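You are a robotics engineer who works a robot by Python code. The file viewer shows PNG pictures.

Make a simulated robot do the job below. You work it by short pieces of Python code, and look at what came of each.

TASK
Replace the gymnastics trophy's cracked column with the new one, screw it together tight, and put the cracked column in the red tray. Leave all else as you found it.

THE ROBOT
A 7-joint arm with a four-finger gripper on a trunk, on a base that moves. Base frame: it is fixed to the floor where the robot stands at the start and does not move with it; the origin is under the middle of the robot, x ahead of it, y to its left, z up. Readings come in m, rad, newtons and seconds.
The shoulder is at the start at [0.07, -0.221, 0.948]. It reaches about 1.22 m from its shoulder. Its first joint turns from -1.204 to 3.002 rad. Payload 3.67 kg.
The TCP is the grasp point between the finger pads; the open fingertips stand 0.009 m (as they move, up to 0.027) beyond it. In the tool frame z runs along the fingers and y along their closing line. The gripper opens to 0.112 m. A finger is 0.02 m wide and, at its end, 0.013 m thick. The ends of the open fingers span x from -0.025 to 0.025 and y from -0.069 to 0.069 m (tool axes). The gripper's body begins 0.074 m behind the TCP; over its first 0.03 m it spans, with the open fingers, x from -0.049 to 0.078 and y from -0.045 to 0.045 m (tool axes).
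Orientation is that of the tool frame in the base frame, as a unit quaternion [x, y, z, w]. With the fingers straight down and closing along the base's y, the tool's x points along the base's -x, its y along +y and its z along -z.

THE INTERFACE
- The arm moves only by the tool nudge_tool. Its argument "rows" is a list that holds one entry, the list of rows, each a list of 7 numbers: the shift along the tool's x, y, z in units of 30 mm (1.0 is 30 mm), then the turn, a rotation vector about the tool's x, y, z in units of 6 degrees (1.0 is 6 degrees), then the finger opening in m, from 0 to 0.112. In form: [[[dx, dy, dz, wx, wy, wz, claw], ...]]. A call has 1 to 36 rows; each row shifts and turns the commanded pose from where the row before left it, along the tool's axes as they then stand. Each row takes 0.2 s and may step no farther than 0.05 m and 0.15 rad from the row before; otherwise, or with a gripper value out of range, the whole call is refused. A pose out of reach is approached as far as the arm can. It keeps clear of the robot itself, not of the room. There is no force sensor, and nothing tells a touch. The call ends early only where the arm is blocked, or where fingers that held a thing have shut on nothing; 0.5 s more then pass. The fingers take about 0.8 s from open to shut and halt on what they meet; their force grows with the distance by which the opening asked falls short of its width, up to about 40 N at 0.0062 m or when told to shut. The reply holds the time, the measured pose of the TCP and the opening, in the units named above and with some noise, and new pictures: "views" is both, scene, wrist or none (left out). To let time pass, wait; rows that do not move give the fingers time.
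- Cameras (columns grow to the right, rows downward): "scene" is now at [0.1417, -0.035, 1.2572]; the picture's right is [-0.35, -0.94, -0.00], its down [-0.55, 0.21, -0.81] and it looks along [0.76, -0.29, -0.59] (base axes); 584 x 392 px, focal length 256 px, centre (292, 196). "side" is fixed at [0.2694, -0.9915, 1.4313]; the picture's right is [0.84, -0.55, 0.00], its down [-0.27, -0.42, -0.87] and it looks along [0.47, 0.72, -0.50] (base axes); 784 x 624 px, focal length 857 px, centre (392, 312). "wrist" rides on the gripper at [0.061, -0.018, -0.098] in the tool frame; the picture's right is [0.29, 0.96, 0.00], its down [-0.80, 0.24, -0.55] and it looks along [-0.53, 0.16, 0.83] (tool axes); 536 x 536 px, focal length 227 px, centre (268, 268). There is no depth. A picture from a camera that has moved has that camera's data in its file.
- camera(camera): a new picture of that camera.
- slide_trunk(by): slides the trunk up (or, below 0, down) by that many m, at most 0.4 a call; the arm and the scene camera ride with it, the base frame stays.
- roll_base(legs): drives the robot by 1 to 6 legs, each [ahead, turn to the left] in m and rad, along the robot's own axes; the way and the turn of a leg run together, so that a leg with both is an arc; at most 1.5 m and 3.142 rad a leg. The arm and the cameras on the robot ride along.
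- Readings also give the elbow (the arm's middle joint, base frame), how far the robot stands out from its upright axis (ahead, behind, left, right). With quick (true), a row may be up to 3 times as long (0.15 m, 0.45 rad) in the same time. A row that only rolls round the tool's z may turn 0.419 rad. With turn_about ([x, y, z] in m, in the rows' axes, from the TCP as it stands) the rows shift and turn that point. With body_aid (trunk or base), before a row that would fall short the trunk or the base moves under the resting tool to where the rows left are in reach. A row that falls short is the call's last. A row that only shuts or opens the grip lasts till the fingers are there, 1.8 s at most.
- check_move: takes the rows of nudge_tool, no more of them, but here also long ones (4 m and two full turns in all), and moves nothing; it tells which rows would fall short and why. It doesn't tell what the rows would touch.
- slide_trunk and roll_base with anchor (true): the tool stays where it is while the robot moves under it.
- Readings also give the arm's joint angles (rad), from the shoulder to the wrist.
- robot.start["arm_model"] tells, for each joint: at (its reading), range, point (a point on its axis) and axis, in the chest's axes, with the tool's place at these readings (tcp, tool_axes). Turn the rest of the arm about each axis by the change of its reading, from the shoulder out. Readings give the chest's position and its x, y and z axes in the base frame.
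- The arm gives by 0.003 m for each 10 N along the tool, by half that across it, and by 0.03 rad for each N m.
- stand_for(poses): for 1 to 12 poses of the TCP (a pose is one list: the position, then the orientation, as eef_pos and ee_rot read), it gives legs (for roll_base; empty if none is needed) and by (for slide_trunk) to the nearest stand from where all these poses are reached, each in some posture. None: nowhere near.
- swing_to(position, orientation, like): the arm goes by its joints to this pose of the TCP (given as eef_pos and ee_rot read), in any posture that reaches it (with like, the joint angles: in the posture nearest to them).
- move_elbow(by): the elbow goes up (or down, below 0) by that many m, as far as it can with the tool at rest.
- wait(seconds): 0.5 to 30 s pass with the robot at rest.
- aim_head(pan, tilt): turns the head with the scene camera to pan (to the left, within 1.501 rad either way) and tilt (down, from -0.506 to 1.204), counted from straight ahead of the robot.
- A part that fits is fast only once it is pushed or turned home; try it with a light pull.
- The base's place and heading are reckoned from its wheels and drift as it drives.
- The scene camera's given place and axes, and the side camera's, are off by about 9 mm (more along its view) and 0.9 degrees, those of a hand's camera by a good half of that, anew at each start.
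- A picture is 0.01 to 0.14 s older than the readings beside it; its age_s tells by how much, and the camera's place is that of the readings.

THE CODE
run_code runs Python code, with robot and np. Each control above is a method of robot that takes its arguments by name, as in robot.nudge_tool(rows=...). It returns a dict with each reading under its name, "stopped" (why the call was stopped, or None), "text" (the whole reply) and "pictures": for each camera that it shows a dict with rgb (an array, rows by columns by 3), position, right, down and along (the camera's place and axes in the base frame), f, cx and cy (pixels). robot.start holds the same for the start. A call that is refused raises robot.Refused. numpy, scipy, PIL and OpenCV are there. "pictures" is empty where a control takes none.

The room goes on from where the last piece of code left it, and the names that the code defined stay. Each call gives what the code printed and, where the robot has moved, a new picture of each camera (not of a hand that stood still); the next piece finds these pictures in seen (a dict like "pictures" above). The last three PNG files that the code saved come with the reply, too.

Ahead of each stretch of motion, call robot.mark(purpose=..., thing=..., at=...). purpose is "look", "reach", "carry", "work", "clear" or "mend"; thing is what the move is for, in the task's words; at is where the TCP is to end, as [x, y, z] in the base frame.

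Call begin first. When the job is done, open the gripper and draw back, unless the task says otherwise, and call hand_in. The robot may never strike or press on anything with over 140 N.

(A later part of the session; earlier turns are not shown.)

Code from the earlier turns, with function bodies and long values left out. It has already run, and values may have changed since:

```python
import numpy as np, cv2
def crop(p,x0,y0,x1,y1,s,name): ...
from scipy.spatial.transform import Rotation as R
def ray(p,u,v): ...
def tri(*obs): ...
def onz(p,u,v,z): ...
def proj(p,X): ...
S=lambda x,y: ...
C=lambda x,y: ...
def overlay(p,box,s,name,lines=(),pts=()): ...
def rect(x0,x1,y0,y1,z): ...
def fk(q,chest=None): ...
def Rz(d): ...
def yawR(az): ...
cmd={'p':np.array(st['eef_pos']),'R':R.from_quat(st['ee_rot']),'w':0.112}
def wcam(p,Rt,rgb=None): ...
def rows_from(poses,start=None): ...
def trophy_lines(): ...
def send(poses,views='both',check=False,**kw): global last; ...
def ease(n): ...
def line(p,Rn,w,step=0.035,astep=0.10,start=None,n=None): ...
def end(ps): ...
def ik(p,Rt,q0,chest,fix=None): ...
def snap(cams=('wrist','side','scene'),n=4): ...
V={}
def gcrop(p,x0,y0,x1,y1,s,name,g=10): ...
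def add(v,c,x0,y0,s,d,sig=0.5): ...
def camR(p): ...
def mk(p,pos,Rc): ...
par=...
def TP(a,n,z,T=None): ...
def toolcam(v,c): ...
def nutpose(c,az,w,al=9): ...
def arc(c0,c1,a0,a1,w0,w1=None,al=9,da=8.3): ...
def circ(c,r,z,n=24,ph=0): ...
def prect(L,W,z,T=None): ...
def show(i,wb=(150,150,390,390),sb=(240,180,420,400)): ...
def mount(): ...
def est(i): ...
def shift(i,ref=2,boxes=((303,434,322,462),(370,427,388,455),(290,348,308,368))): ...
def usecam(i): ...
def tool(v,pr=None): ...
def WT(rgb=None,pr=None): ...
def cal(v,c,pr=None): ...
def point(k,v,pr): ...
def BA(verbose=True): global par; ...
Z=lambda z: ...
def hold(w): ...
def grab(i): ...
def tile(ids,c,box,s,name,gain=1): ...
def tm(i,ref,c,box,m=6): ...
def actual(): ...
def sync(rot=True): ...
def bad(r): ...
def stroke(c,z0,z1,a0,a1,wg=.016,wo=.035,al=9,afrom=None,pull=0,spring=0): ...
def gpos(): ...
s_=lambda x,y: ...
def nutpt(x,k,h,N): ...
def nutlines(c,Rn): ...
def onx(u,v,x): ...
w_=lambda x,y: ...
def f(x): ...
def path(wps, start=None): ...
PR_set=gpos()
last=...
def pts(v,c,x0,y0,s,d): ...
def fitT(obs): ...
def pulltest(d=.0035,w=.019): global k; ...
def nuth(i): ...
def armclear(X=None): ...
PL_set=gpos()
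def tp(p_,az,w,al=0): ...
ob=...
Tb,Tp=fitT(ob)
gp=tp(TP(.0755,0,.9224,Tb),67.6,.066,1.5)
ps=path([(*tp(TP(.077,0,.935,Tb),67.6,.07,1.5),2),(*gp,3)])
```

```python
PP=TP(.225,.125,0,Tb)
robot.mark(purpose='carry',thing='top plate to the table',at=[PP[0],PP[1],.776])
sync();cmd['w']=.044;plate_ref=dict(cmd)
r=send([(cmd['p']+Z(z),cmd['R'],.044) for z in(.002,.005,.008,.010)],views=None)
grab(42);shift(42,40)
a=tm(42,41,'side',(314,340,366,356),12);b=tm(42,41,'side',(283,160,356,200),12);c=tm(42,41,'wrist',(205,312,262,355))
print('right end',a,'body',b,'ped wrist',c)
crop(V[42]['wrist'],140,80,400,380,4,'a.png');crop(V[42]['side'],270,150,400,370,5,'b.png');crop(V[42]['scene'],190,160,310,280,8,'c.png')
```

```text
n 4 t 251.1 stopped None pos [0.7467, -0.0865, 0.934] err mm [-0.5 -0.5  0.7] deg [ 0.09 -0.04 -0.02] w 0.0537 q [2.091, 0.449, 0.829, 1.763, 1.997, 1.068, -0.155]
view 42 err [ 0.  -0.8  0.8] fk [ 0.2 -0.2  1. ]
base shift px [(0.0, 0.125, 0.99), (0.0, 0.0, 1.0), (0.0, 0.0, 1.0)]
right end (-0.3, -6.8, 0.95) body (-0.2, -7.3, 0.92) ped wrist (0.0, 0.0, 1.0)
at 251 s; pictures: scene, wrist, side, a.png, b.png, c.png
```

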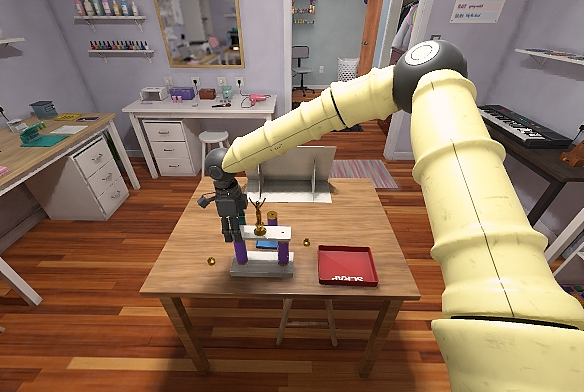

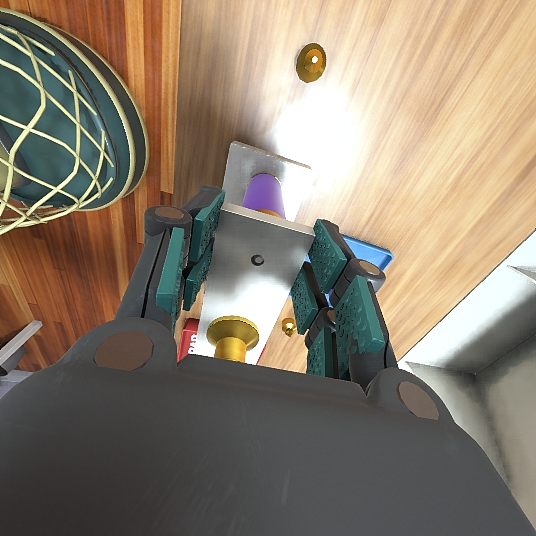

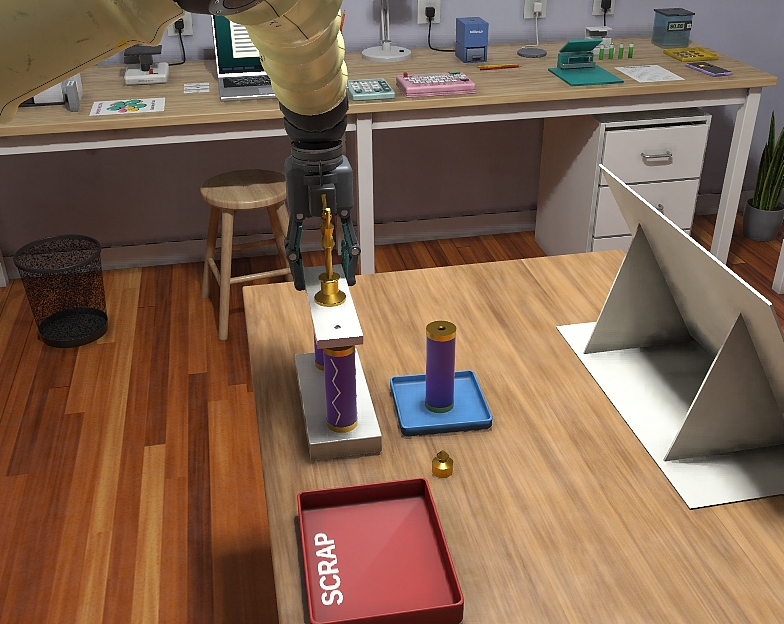

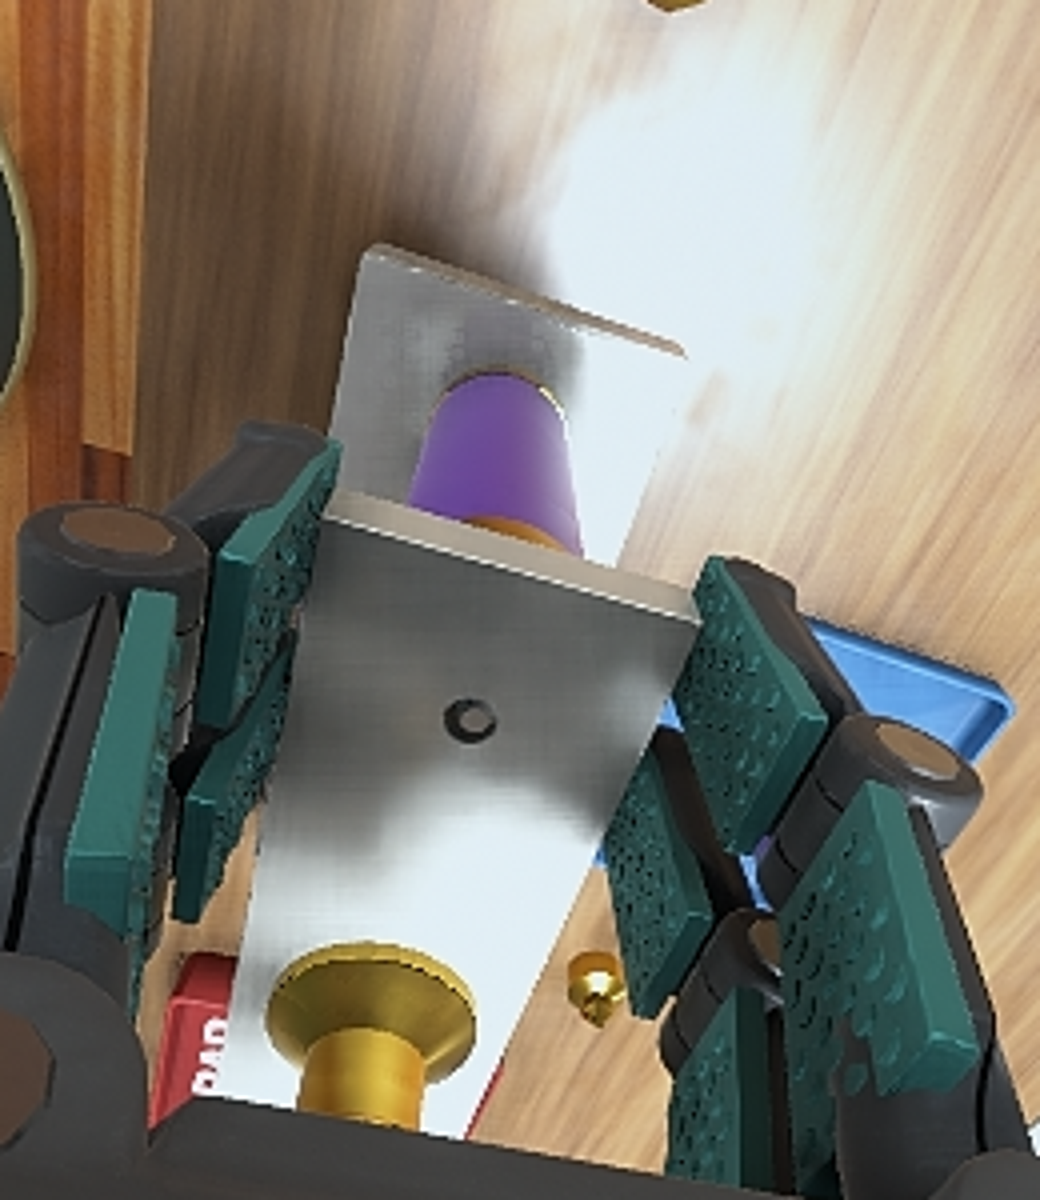

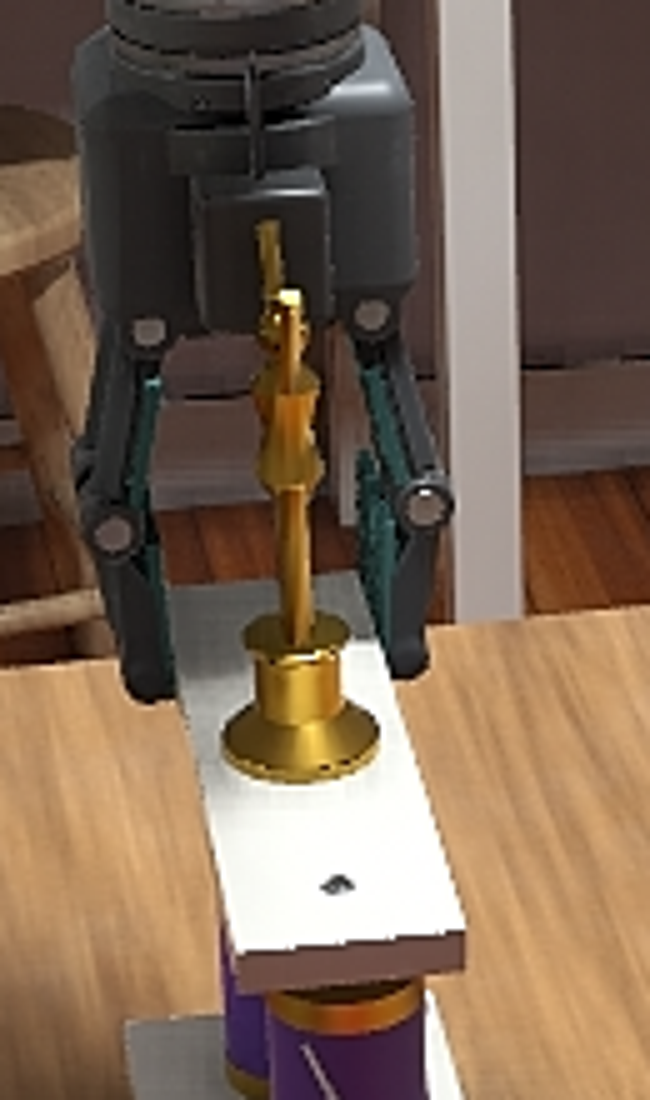

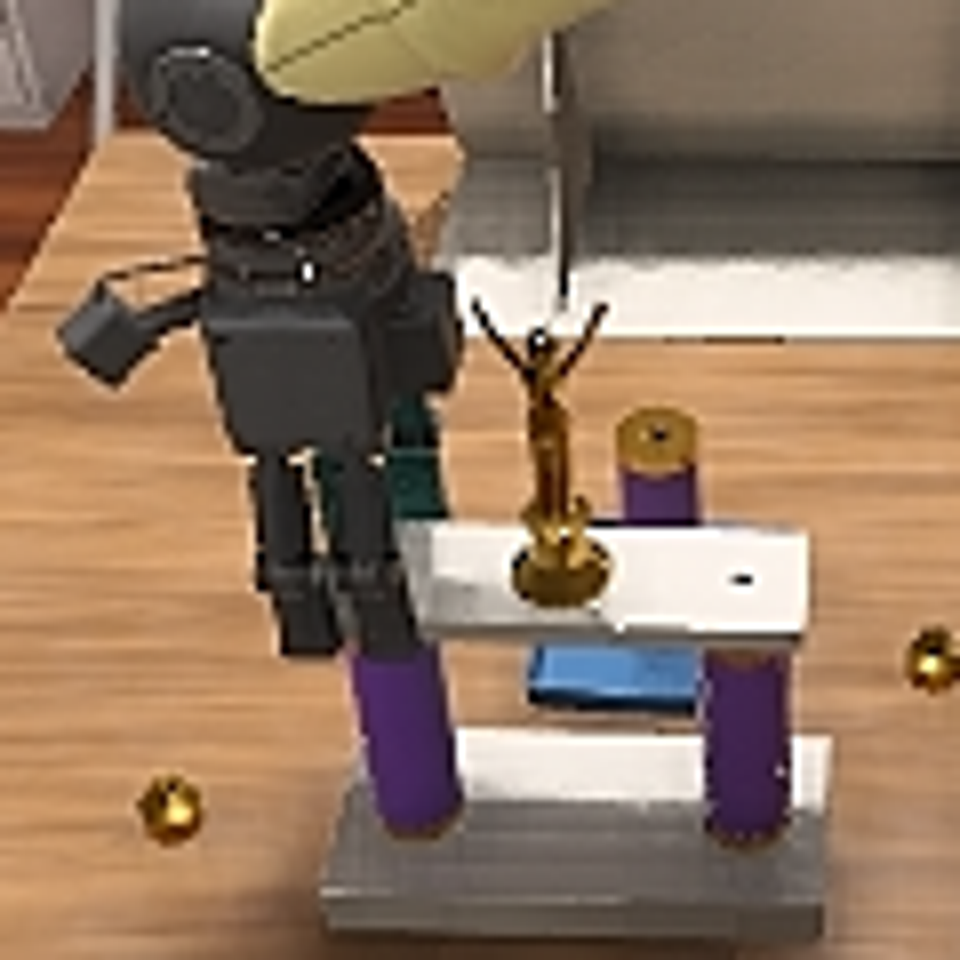

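```python
def an(X,T=None):
    T=Tb if T is None else T;d=np.array(X)[:2]-T[:2];return np.array([d@[np.cos(T[2]),np.sin(T[2])],d@[np.sin(T[2]),-np.cos(T[2])]]).round(4)
bt=[an(onz(cal(23,'wrist'),*u,.762)) for u in[(334,106),(381.6,154),(452.6,82),(404,14)]];print('blue',bt,'nuts',an(PL_set),an(PR_set))
PP=TP(max(b[0] for b in bt)+.171+.03,.125,.7755,Tb);print(PP,an(PP))
robot.mark(purpose='carry',thing='top plate to the table',at=PP.tolist())
Rp=cmd['R'];p_=cmd['p']
ps=path([(p_+Z(.016),Rp,.044,4),(p_+Z(.028),Rp,.044,1),(PP+Z(.16),Rp,.044,8),(PP+Z(.015),Rp,.044,6),(PP,Rp,.044,4)])
c=send(ps,check=True)
if 'every row' in c['text']:
    r=send(ps+[ps[-1]],views=None)
    grab(43);shift(43,40);print(tm(43,41,'wrist',(205,312,262,355)));crop(V[43]['wrist'],140,80,400,380,4,'a.png')
```

```text
blue [array([0.0384, 0.0826]), array([-0.0765,  0.0762]), array([-0.0827,  0.1932]), array([0.0311, 0.1983])] nuts [0.1842 0.0104] [-0.1536  0.1113]
[0.92522747 0.01774594 0.7755    ] [0.2394 0.125 ]
max step 0.038 rot 0.0
every row is in reach
n 24 t 255.9 stopped None pos [0.9238, 0.0188, 0.7768] err mm [-1.4  1.1  1.3] deg [ 0.06 -0.2  -0.02] w 0.0537 q [1.696, 0.101, 0.874, 1.026, 2.07, 1.103, -0.422]
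view 43 err [-0.2  0.4  1.3] fk [0.8 1.6 2. ]
base shift px [(0.0, 0.0, 1.0), (0.0, 0.0, 1.0), (0.125, 0.0, 1.0)]
(0.2, 0.0, 0.95)
at 256 s; pictures: scene, wrist, side, a.png
```

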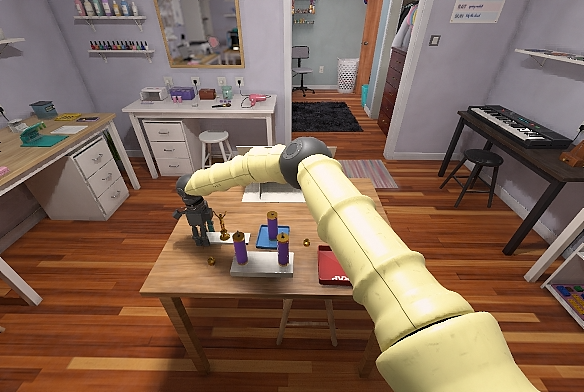

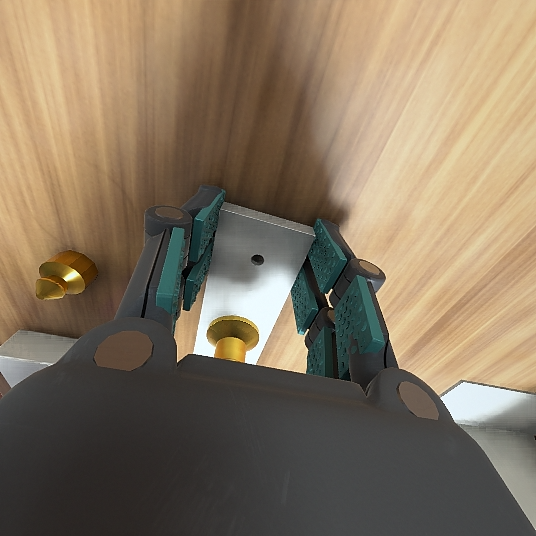

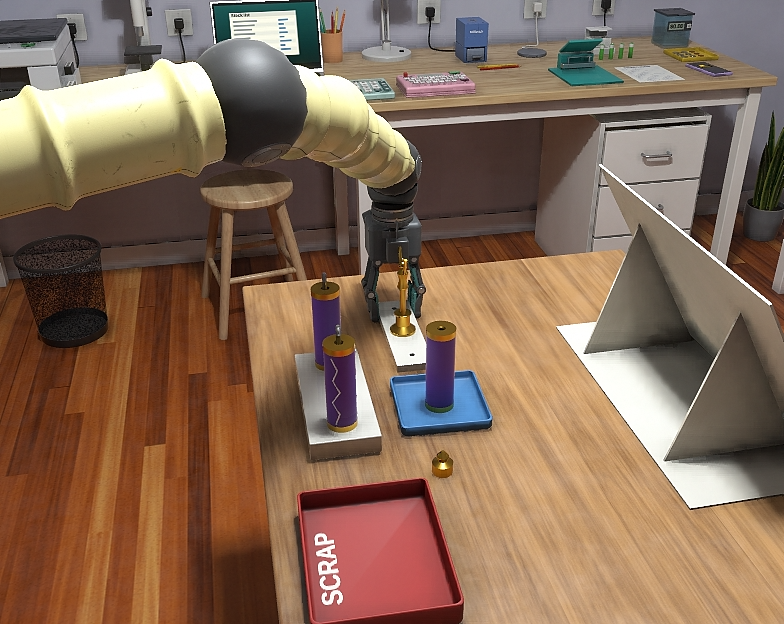

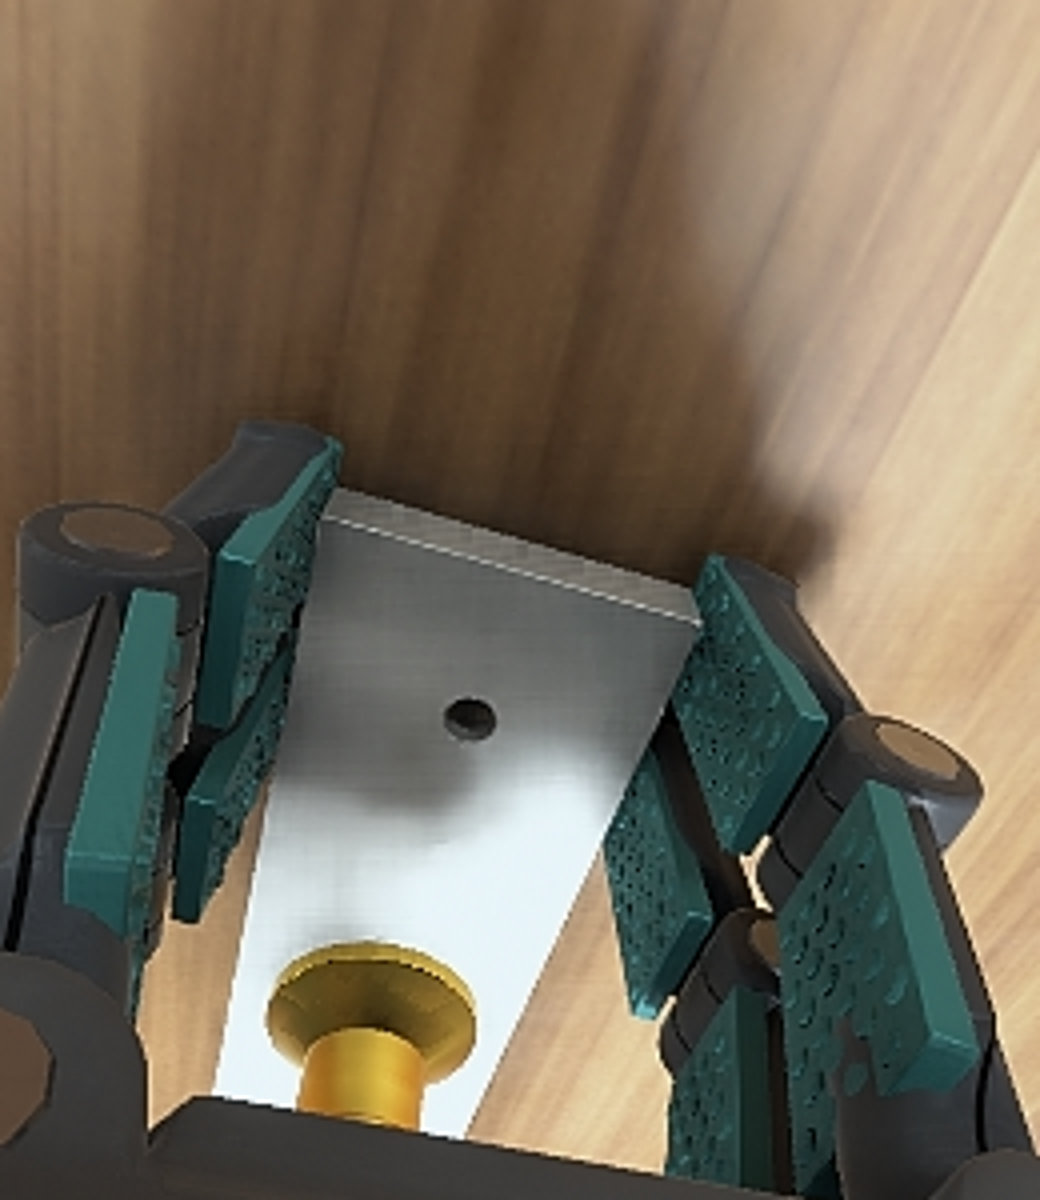

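```python
sync();cmd['w']=.044;PP_set=dict(cmd)
RR=TP(-.07,0,0,Tb)
robot.mark(purpose='reach',thing='cracked column',at=(RR+Z(.888)).tolist())
A_=np.array([np.cos(Tb[2]),np.sin(Tb[2]),0]);N_=np.array([np.sin(Tb[2]),-np.cos(Tb[2]),0])
ps=[hold(.072)]
ps+=path([(cmd['p']+A_*.008+Z(.03),cmd['R'],.072,2),(*tp(cmd['p']+A_*.008+Z(.15),70,.072),4),(*tp(TP(.12,.085,.985,Tb),105,.068),5),(*tp(RR+Z(.965),157.6,.064),8),(*tp(RR+Z(.945),157.6,.064),2)],start=end(ps))
r=send(ps,views=None)
grab(44);shift(44,40);crop(V[44]['wrist'],200,100,450,350,4,'a.png');crop(V[44]['side'],280,240,500,500,4,'b.png')
```

```text
max step 0.037 rot 0.122
n 22 t 261.0 stopped None pos [0.6926, -0.223, 0.9433] err mm [ 0.5 -2.  -1.7] deg [0.07 0.34 0.03] w 0.0656 q [2.061, 0.815, 0.935, 1.95, 1.799, 1.215, -1.766]
view 44 err [ 0.3 -1.8 -0.9] fk [ 1.  -0.9 -0.1]
base shift px [(-0.125, -0.375, 0.92), (0.0, 0.0, 1.0), (0.125, -0.125, 0.99)]
at 261 s; pictures: scene, wrist, side, a.png, b.png
```

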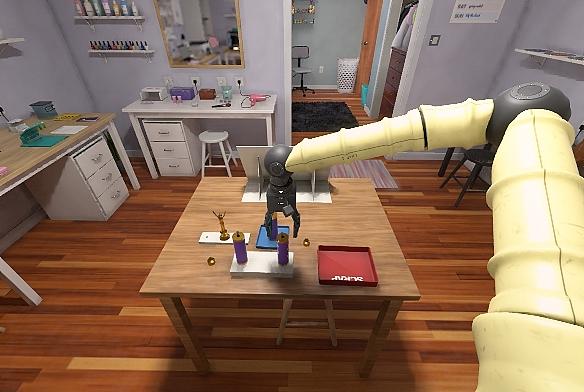

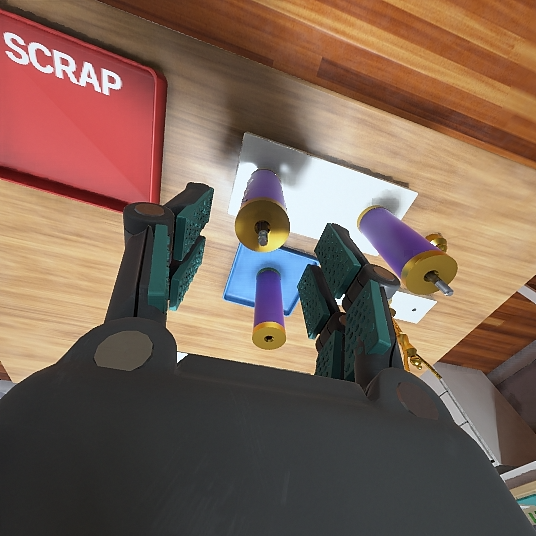

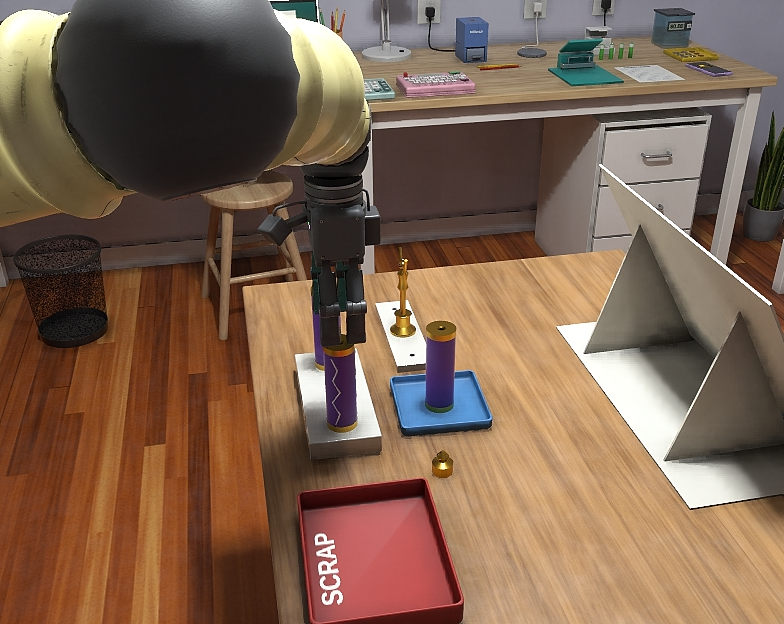

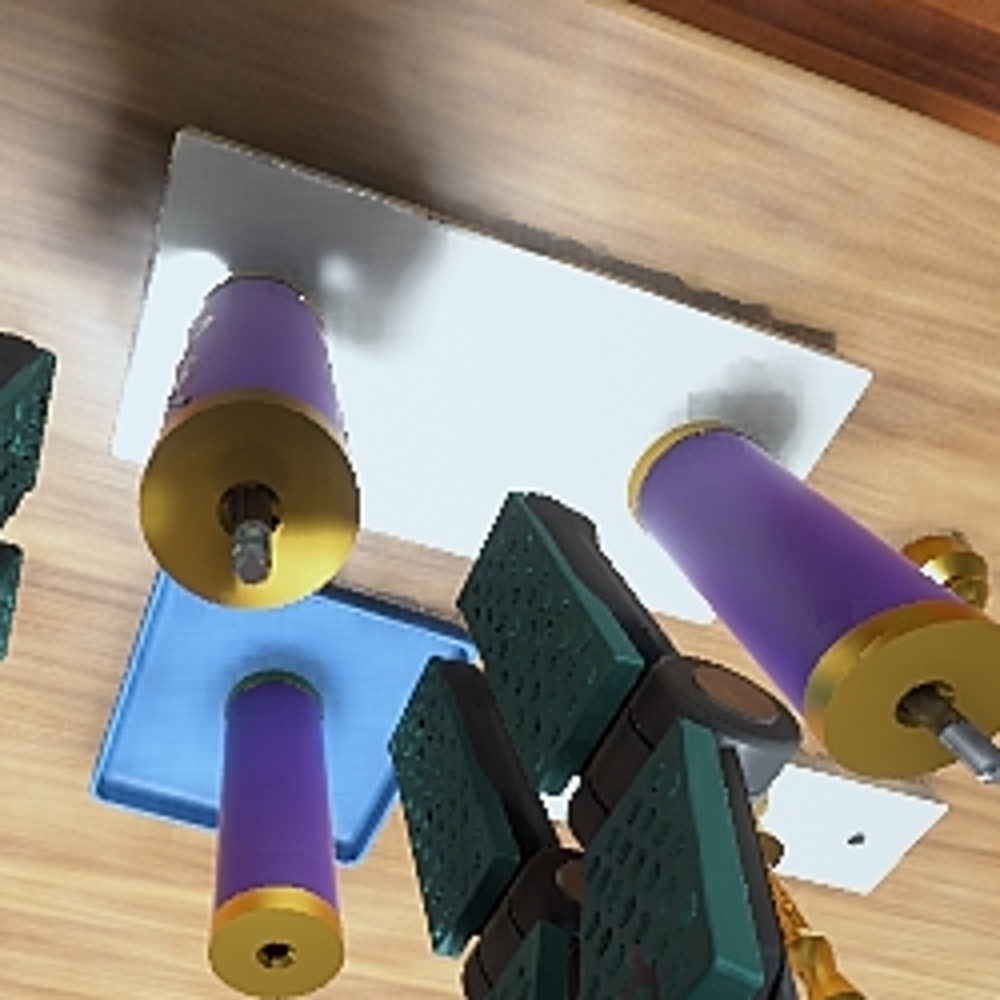

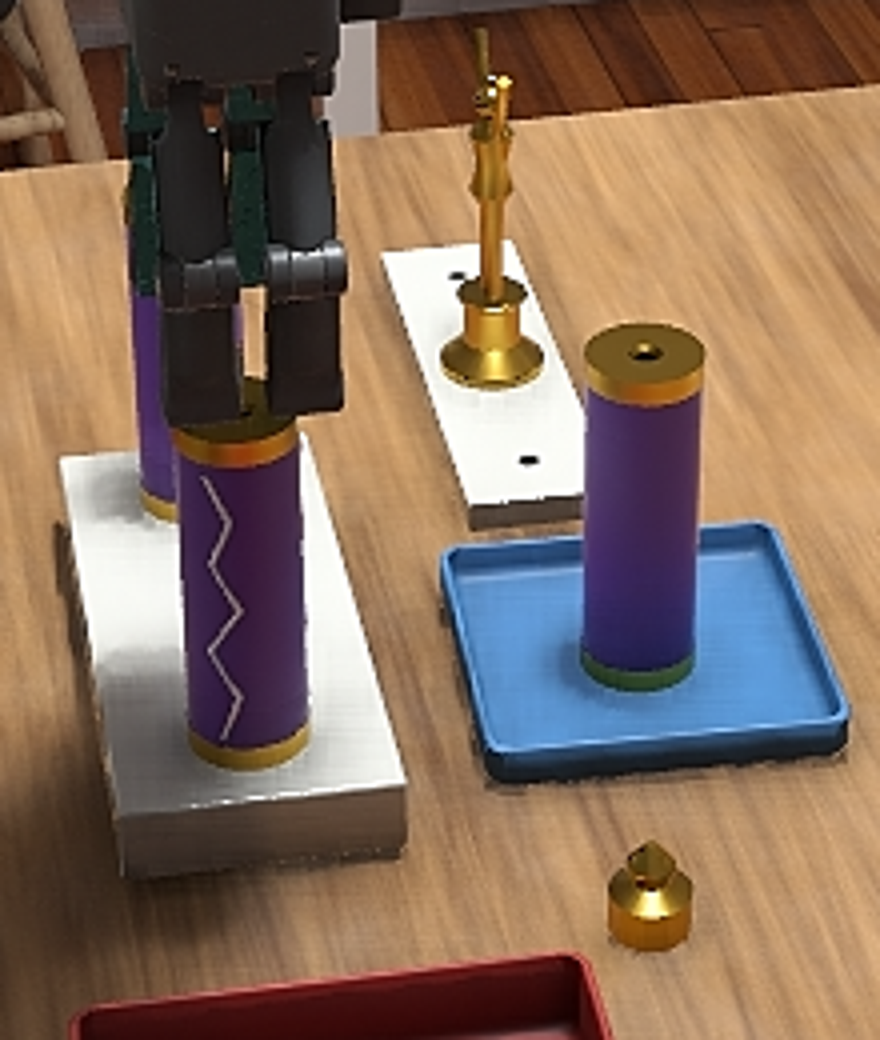

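```python
ob=pts(44,'wrist',200,100,4,{('bt',-1,-1):(179,128),('bt',-1,1):(110,455),('bt',1,-1):(875,373),('bt',1,1):(711,626),('rod',-1):(251,566),'new':(276,954)})
ob+=pts(44,'wrist',0,0,1,{('rod',1):(448.5,292.3)})
ob+=pts(40,'side',280,190,4,{('bt',1,-1):(59,659),('bt',-1,-1):(118,1015),('bt',-1,1):(405,984),('rod',-1):(232,545),('rod',1):(178,333)})
Tb,_=fitT(ob);Wc=cal(44,'wrist')
cc=onz(Wc,200+250/4,100+511/4,.8977);rt=onz(Wc,200+251/4,100+566/4,.9186);print(cc,rt,tool(44)[0])
RR=(TP(-.07,0,0,Tb)+rt)/2;RR[2]=0
cmd['p'],cmd['R']=tool(44);cmd['w']=.064
gp=tp(RR+Z(.887),157.6,.052)
r=send(line(*gp,step=.014)+[(gp[0],gp[1],.032)],views=None)
grab(45);shift(45,44);crop(V[45]['wrist'],150,100,400,350,4,'a.png');crop(V[45]['side'],280,240,500,500,4,'b.png')
```

```text
rms 0.69 base [ 0.7187 -0.1561] 67.59 plate [ 0.7187 -0.1561] 67.59 rod 0.9183
rods [ 0.692  -0.2208  0.    ] [ 0.7454 -0.0914  0.    ]
44 [ 0.1  0.8 -0.4 -0.7  1.2 -0.5]
[ 0.6915 -0.2214  0.8977] [ 0.6917 -0.2209  0.9186] [ 0.69249461 -0.22193352  0.94375156]
n 6 t 263.0 stopped None pos [0.6911, -0.2216, 0.8868] err mm [-0.8 -0.7 -0.2] deg [-0.07 -0.34  0.03] w 0.0348 q [1.997, 0.798, 0.899, 1.948, 1.724, 1.138, -1.733]
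view 45 err [ 0.3 -0.6  0.9] fk [ 1.4 -0.2  2.1]
base shift px [(0.0, -0.25, 0.99), (0.0, 0.0, 1.0), (0.0, 0.0, 1.0)]
at 263 s; pictures: scene, wrist, side, a.png, b.png
```

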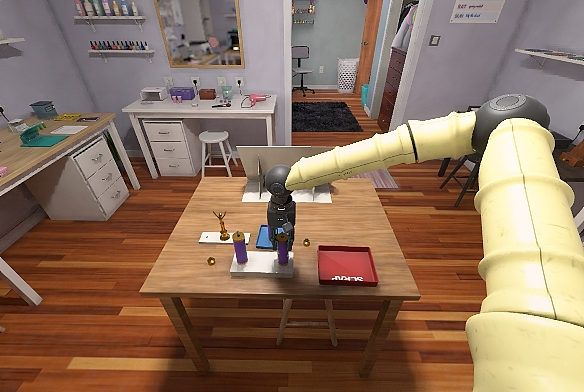

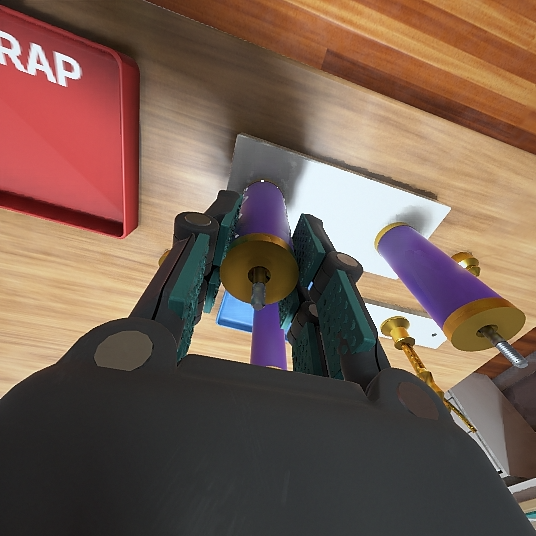

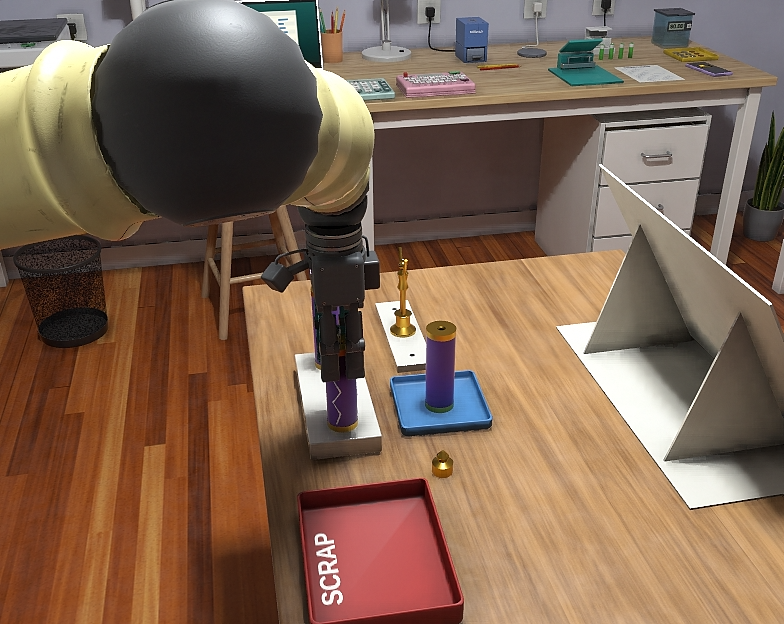

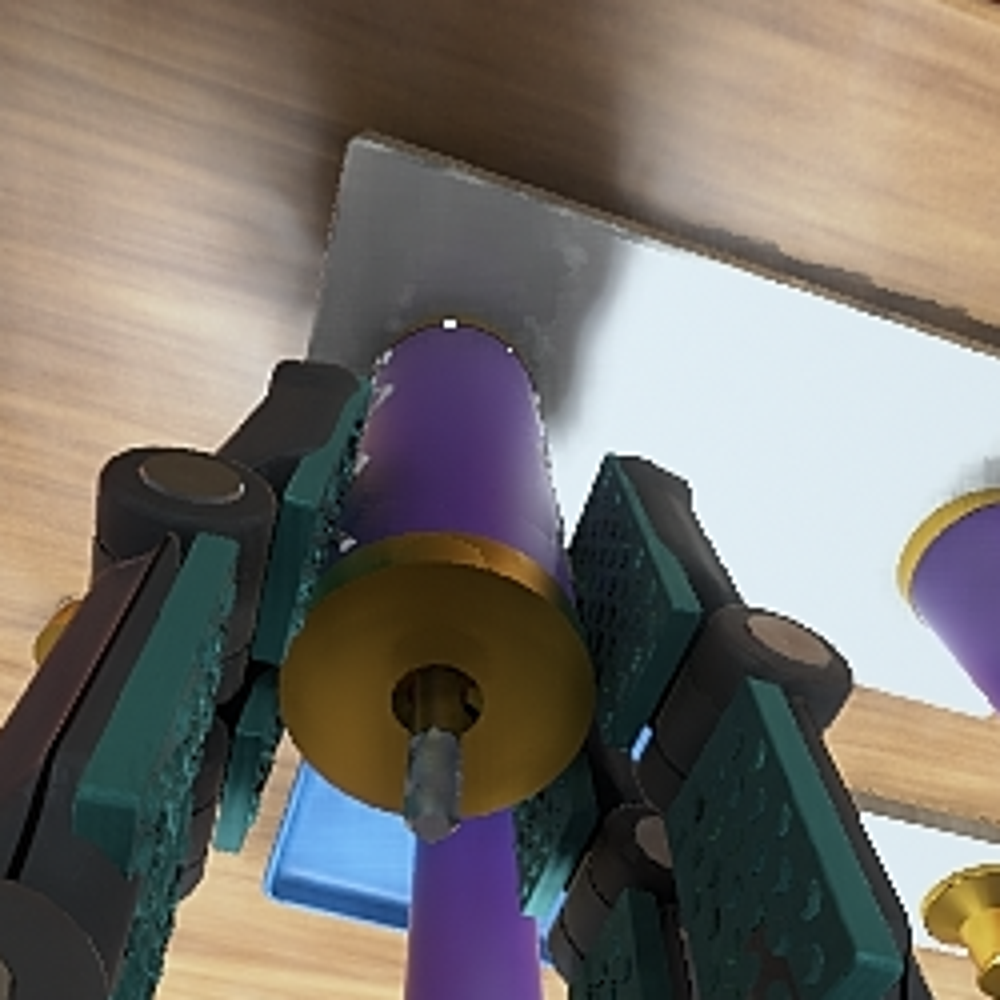

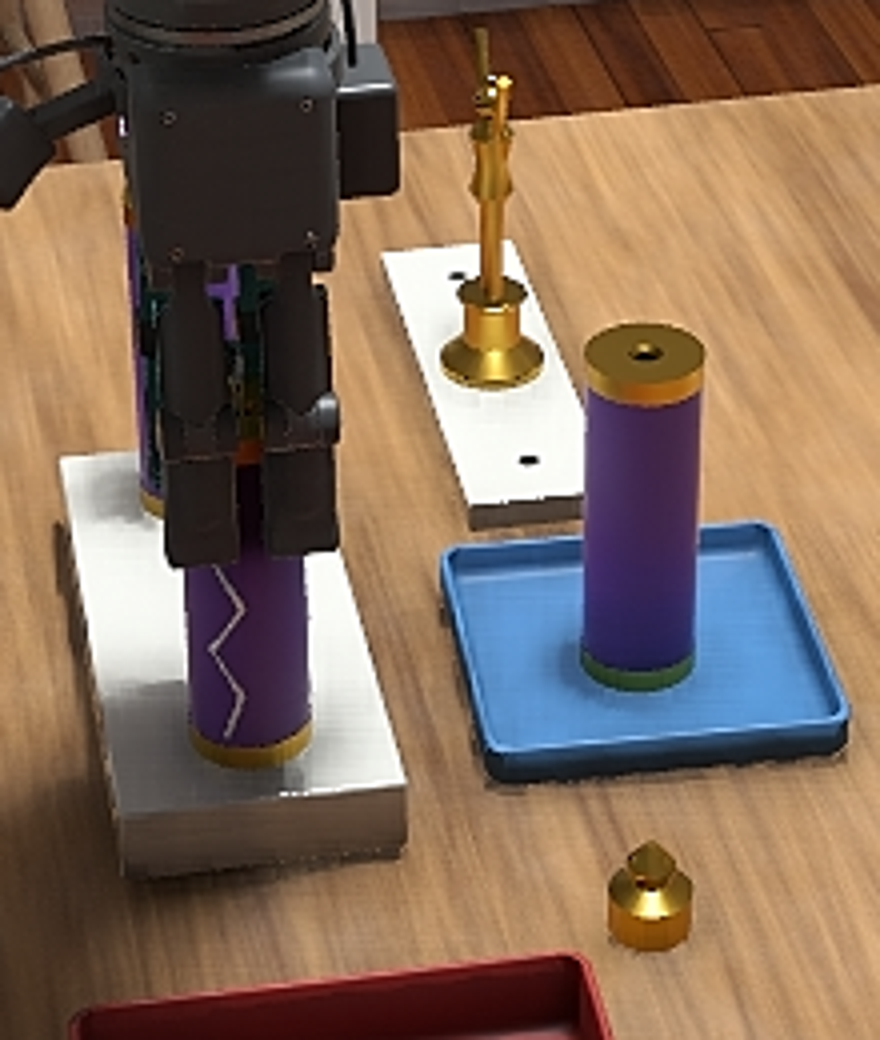

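```python
TR=np.mean([par[k_] for k_ in('r++','r-+','r+-','r--')],0);print(TR)
robot.mark(purpose='carry',thing='cracked column to the red tray',at=[TR[0],TR[1],.865])
sync(False);cmd['w']=.032
ps=line(cmd['p']+Z(.153),cmd['R'],.032,step=.011)
c=send(ps,check=True)
r=send(ps,views=None)
grab(46);shift(46,44);crop(V[46]['wrist'],150,100,400,350,4,'a.png');crop(V[46]['side'],280,200,420,470,4,'b.png')
```

```text
[ 0.61459724 -0.42250464  0.77612545]
every row is in reach
n 14 t 266.1 stopped None pos [0.6898, -0.2197, 1.0401] err mm [-2.8  1.6 -1.2] deg [-0.07 -0.34  0.14] w 0.0348 q [2.173, 0.826, 0.991, 1.939, 1.901, 1.333, -1.794]
view 46 err [-2.   1.3 -0.8] fk [-0.3  0.9  0.4]
base shift px [(0.0, -0.25, 0.97), (0.0, 0.0, 1.0), (0.0, 0.0, 1.0)]
at 266 s; pictures: scene, wrist, side, a.png, b.png
```

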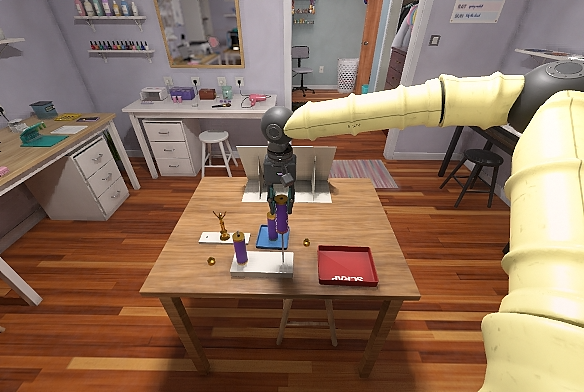

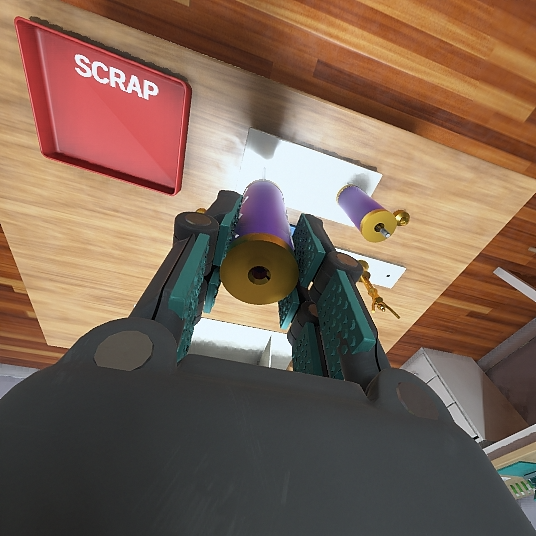

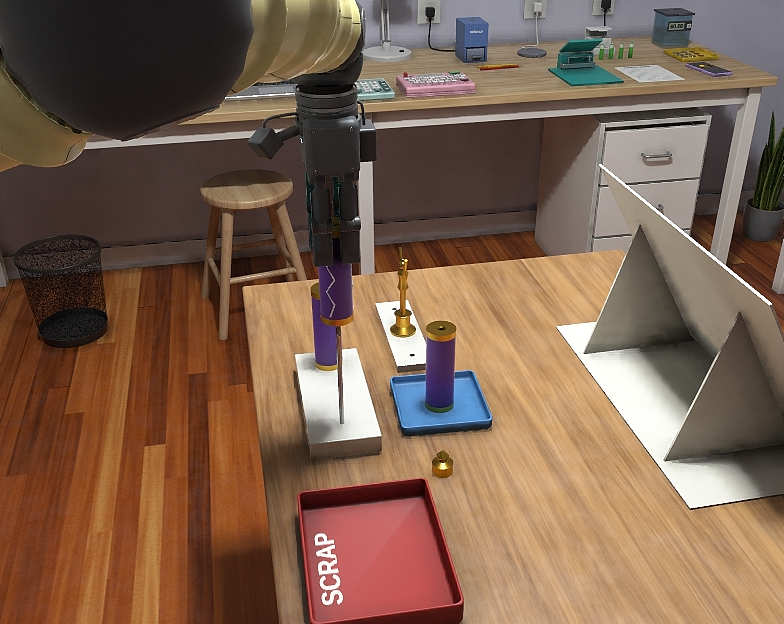

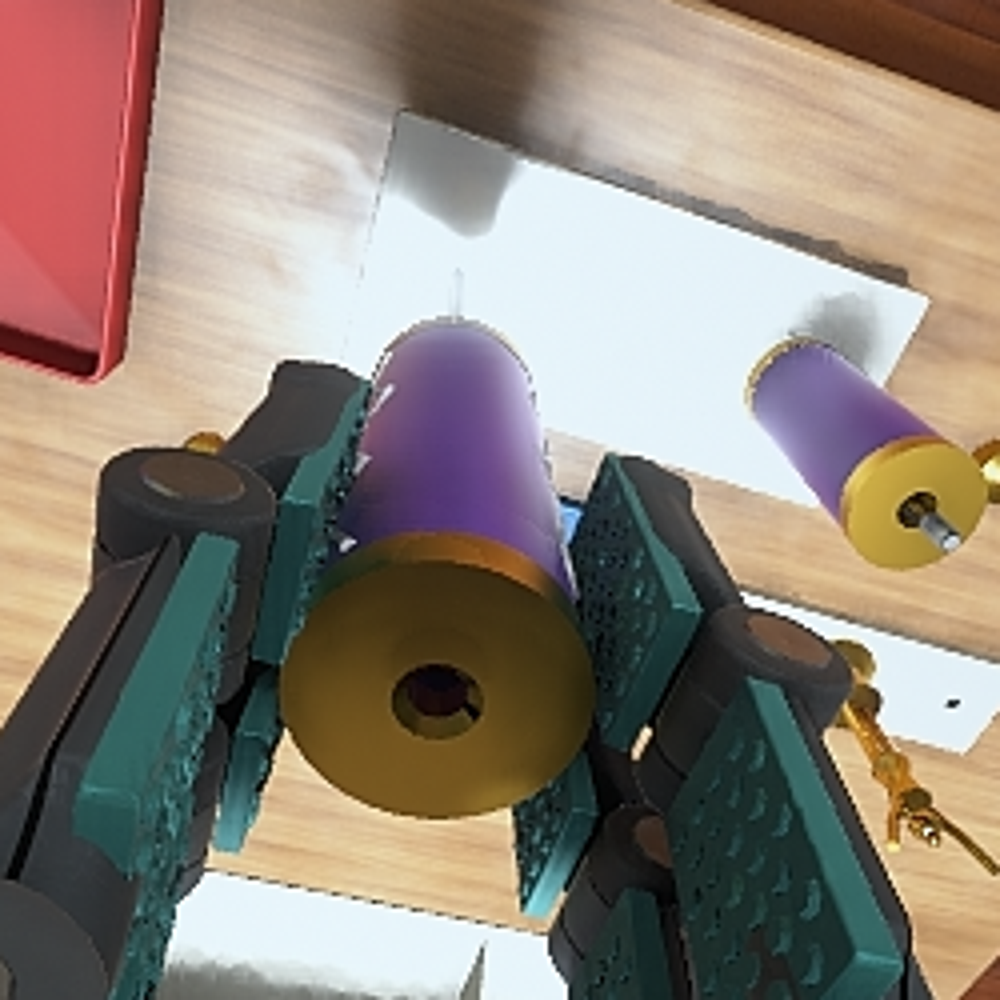

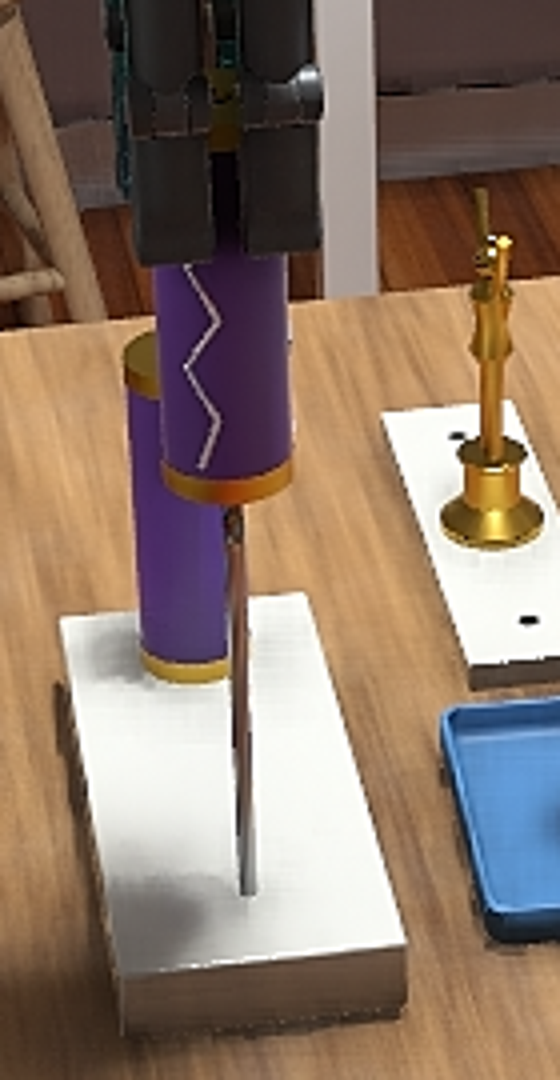

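```python
sync();cmd['w']=.032
dest=np.array([TR[0]+.01,TR[1]+.005,.8630])
ps=path([(*tp(cmd['p']-A_*.025+Z(.008),157.6,.032),2),(*tp(dest+A_*.03+Z(.11),157.6,.032),6),(*tp(dest+Z(.014),157.6,.032),4),(*tp(dest,157.6,.032),3)])
c=send(ps,check=True)
if 'every row' in c['text']:
    r=send(ps+[ps[-1]],views=None)
    grab(47);crop(V[47]['wrist'],150,100,400,350,4,'a.png');crop(V[47]['scene'],290,180,410,300,8,'c.png');print(last['elbow'])
```

```text
max step 0.034 rot 0.003
every row is in reach
n 16 t 269.4 stopped None pos [0.6251, -0.4175, 0.8624] err mm [ 0.5  0.  -0.6] deg [ 0.22 -0.04 -0.09] w 0.0348 q [2.082, 1.201, 0.787, 2.021, 1.607, 1.222, -2.009]
view 47 err [ 0.7 -0.8 -0.1] fk [ 1.2 -0.3  2. ]
[0.2656, -0.6976, 1.2485]
at 269 s; pictures: scene, wrist, side, a.png, c.png
```

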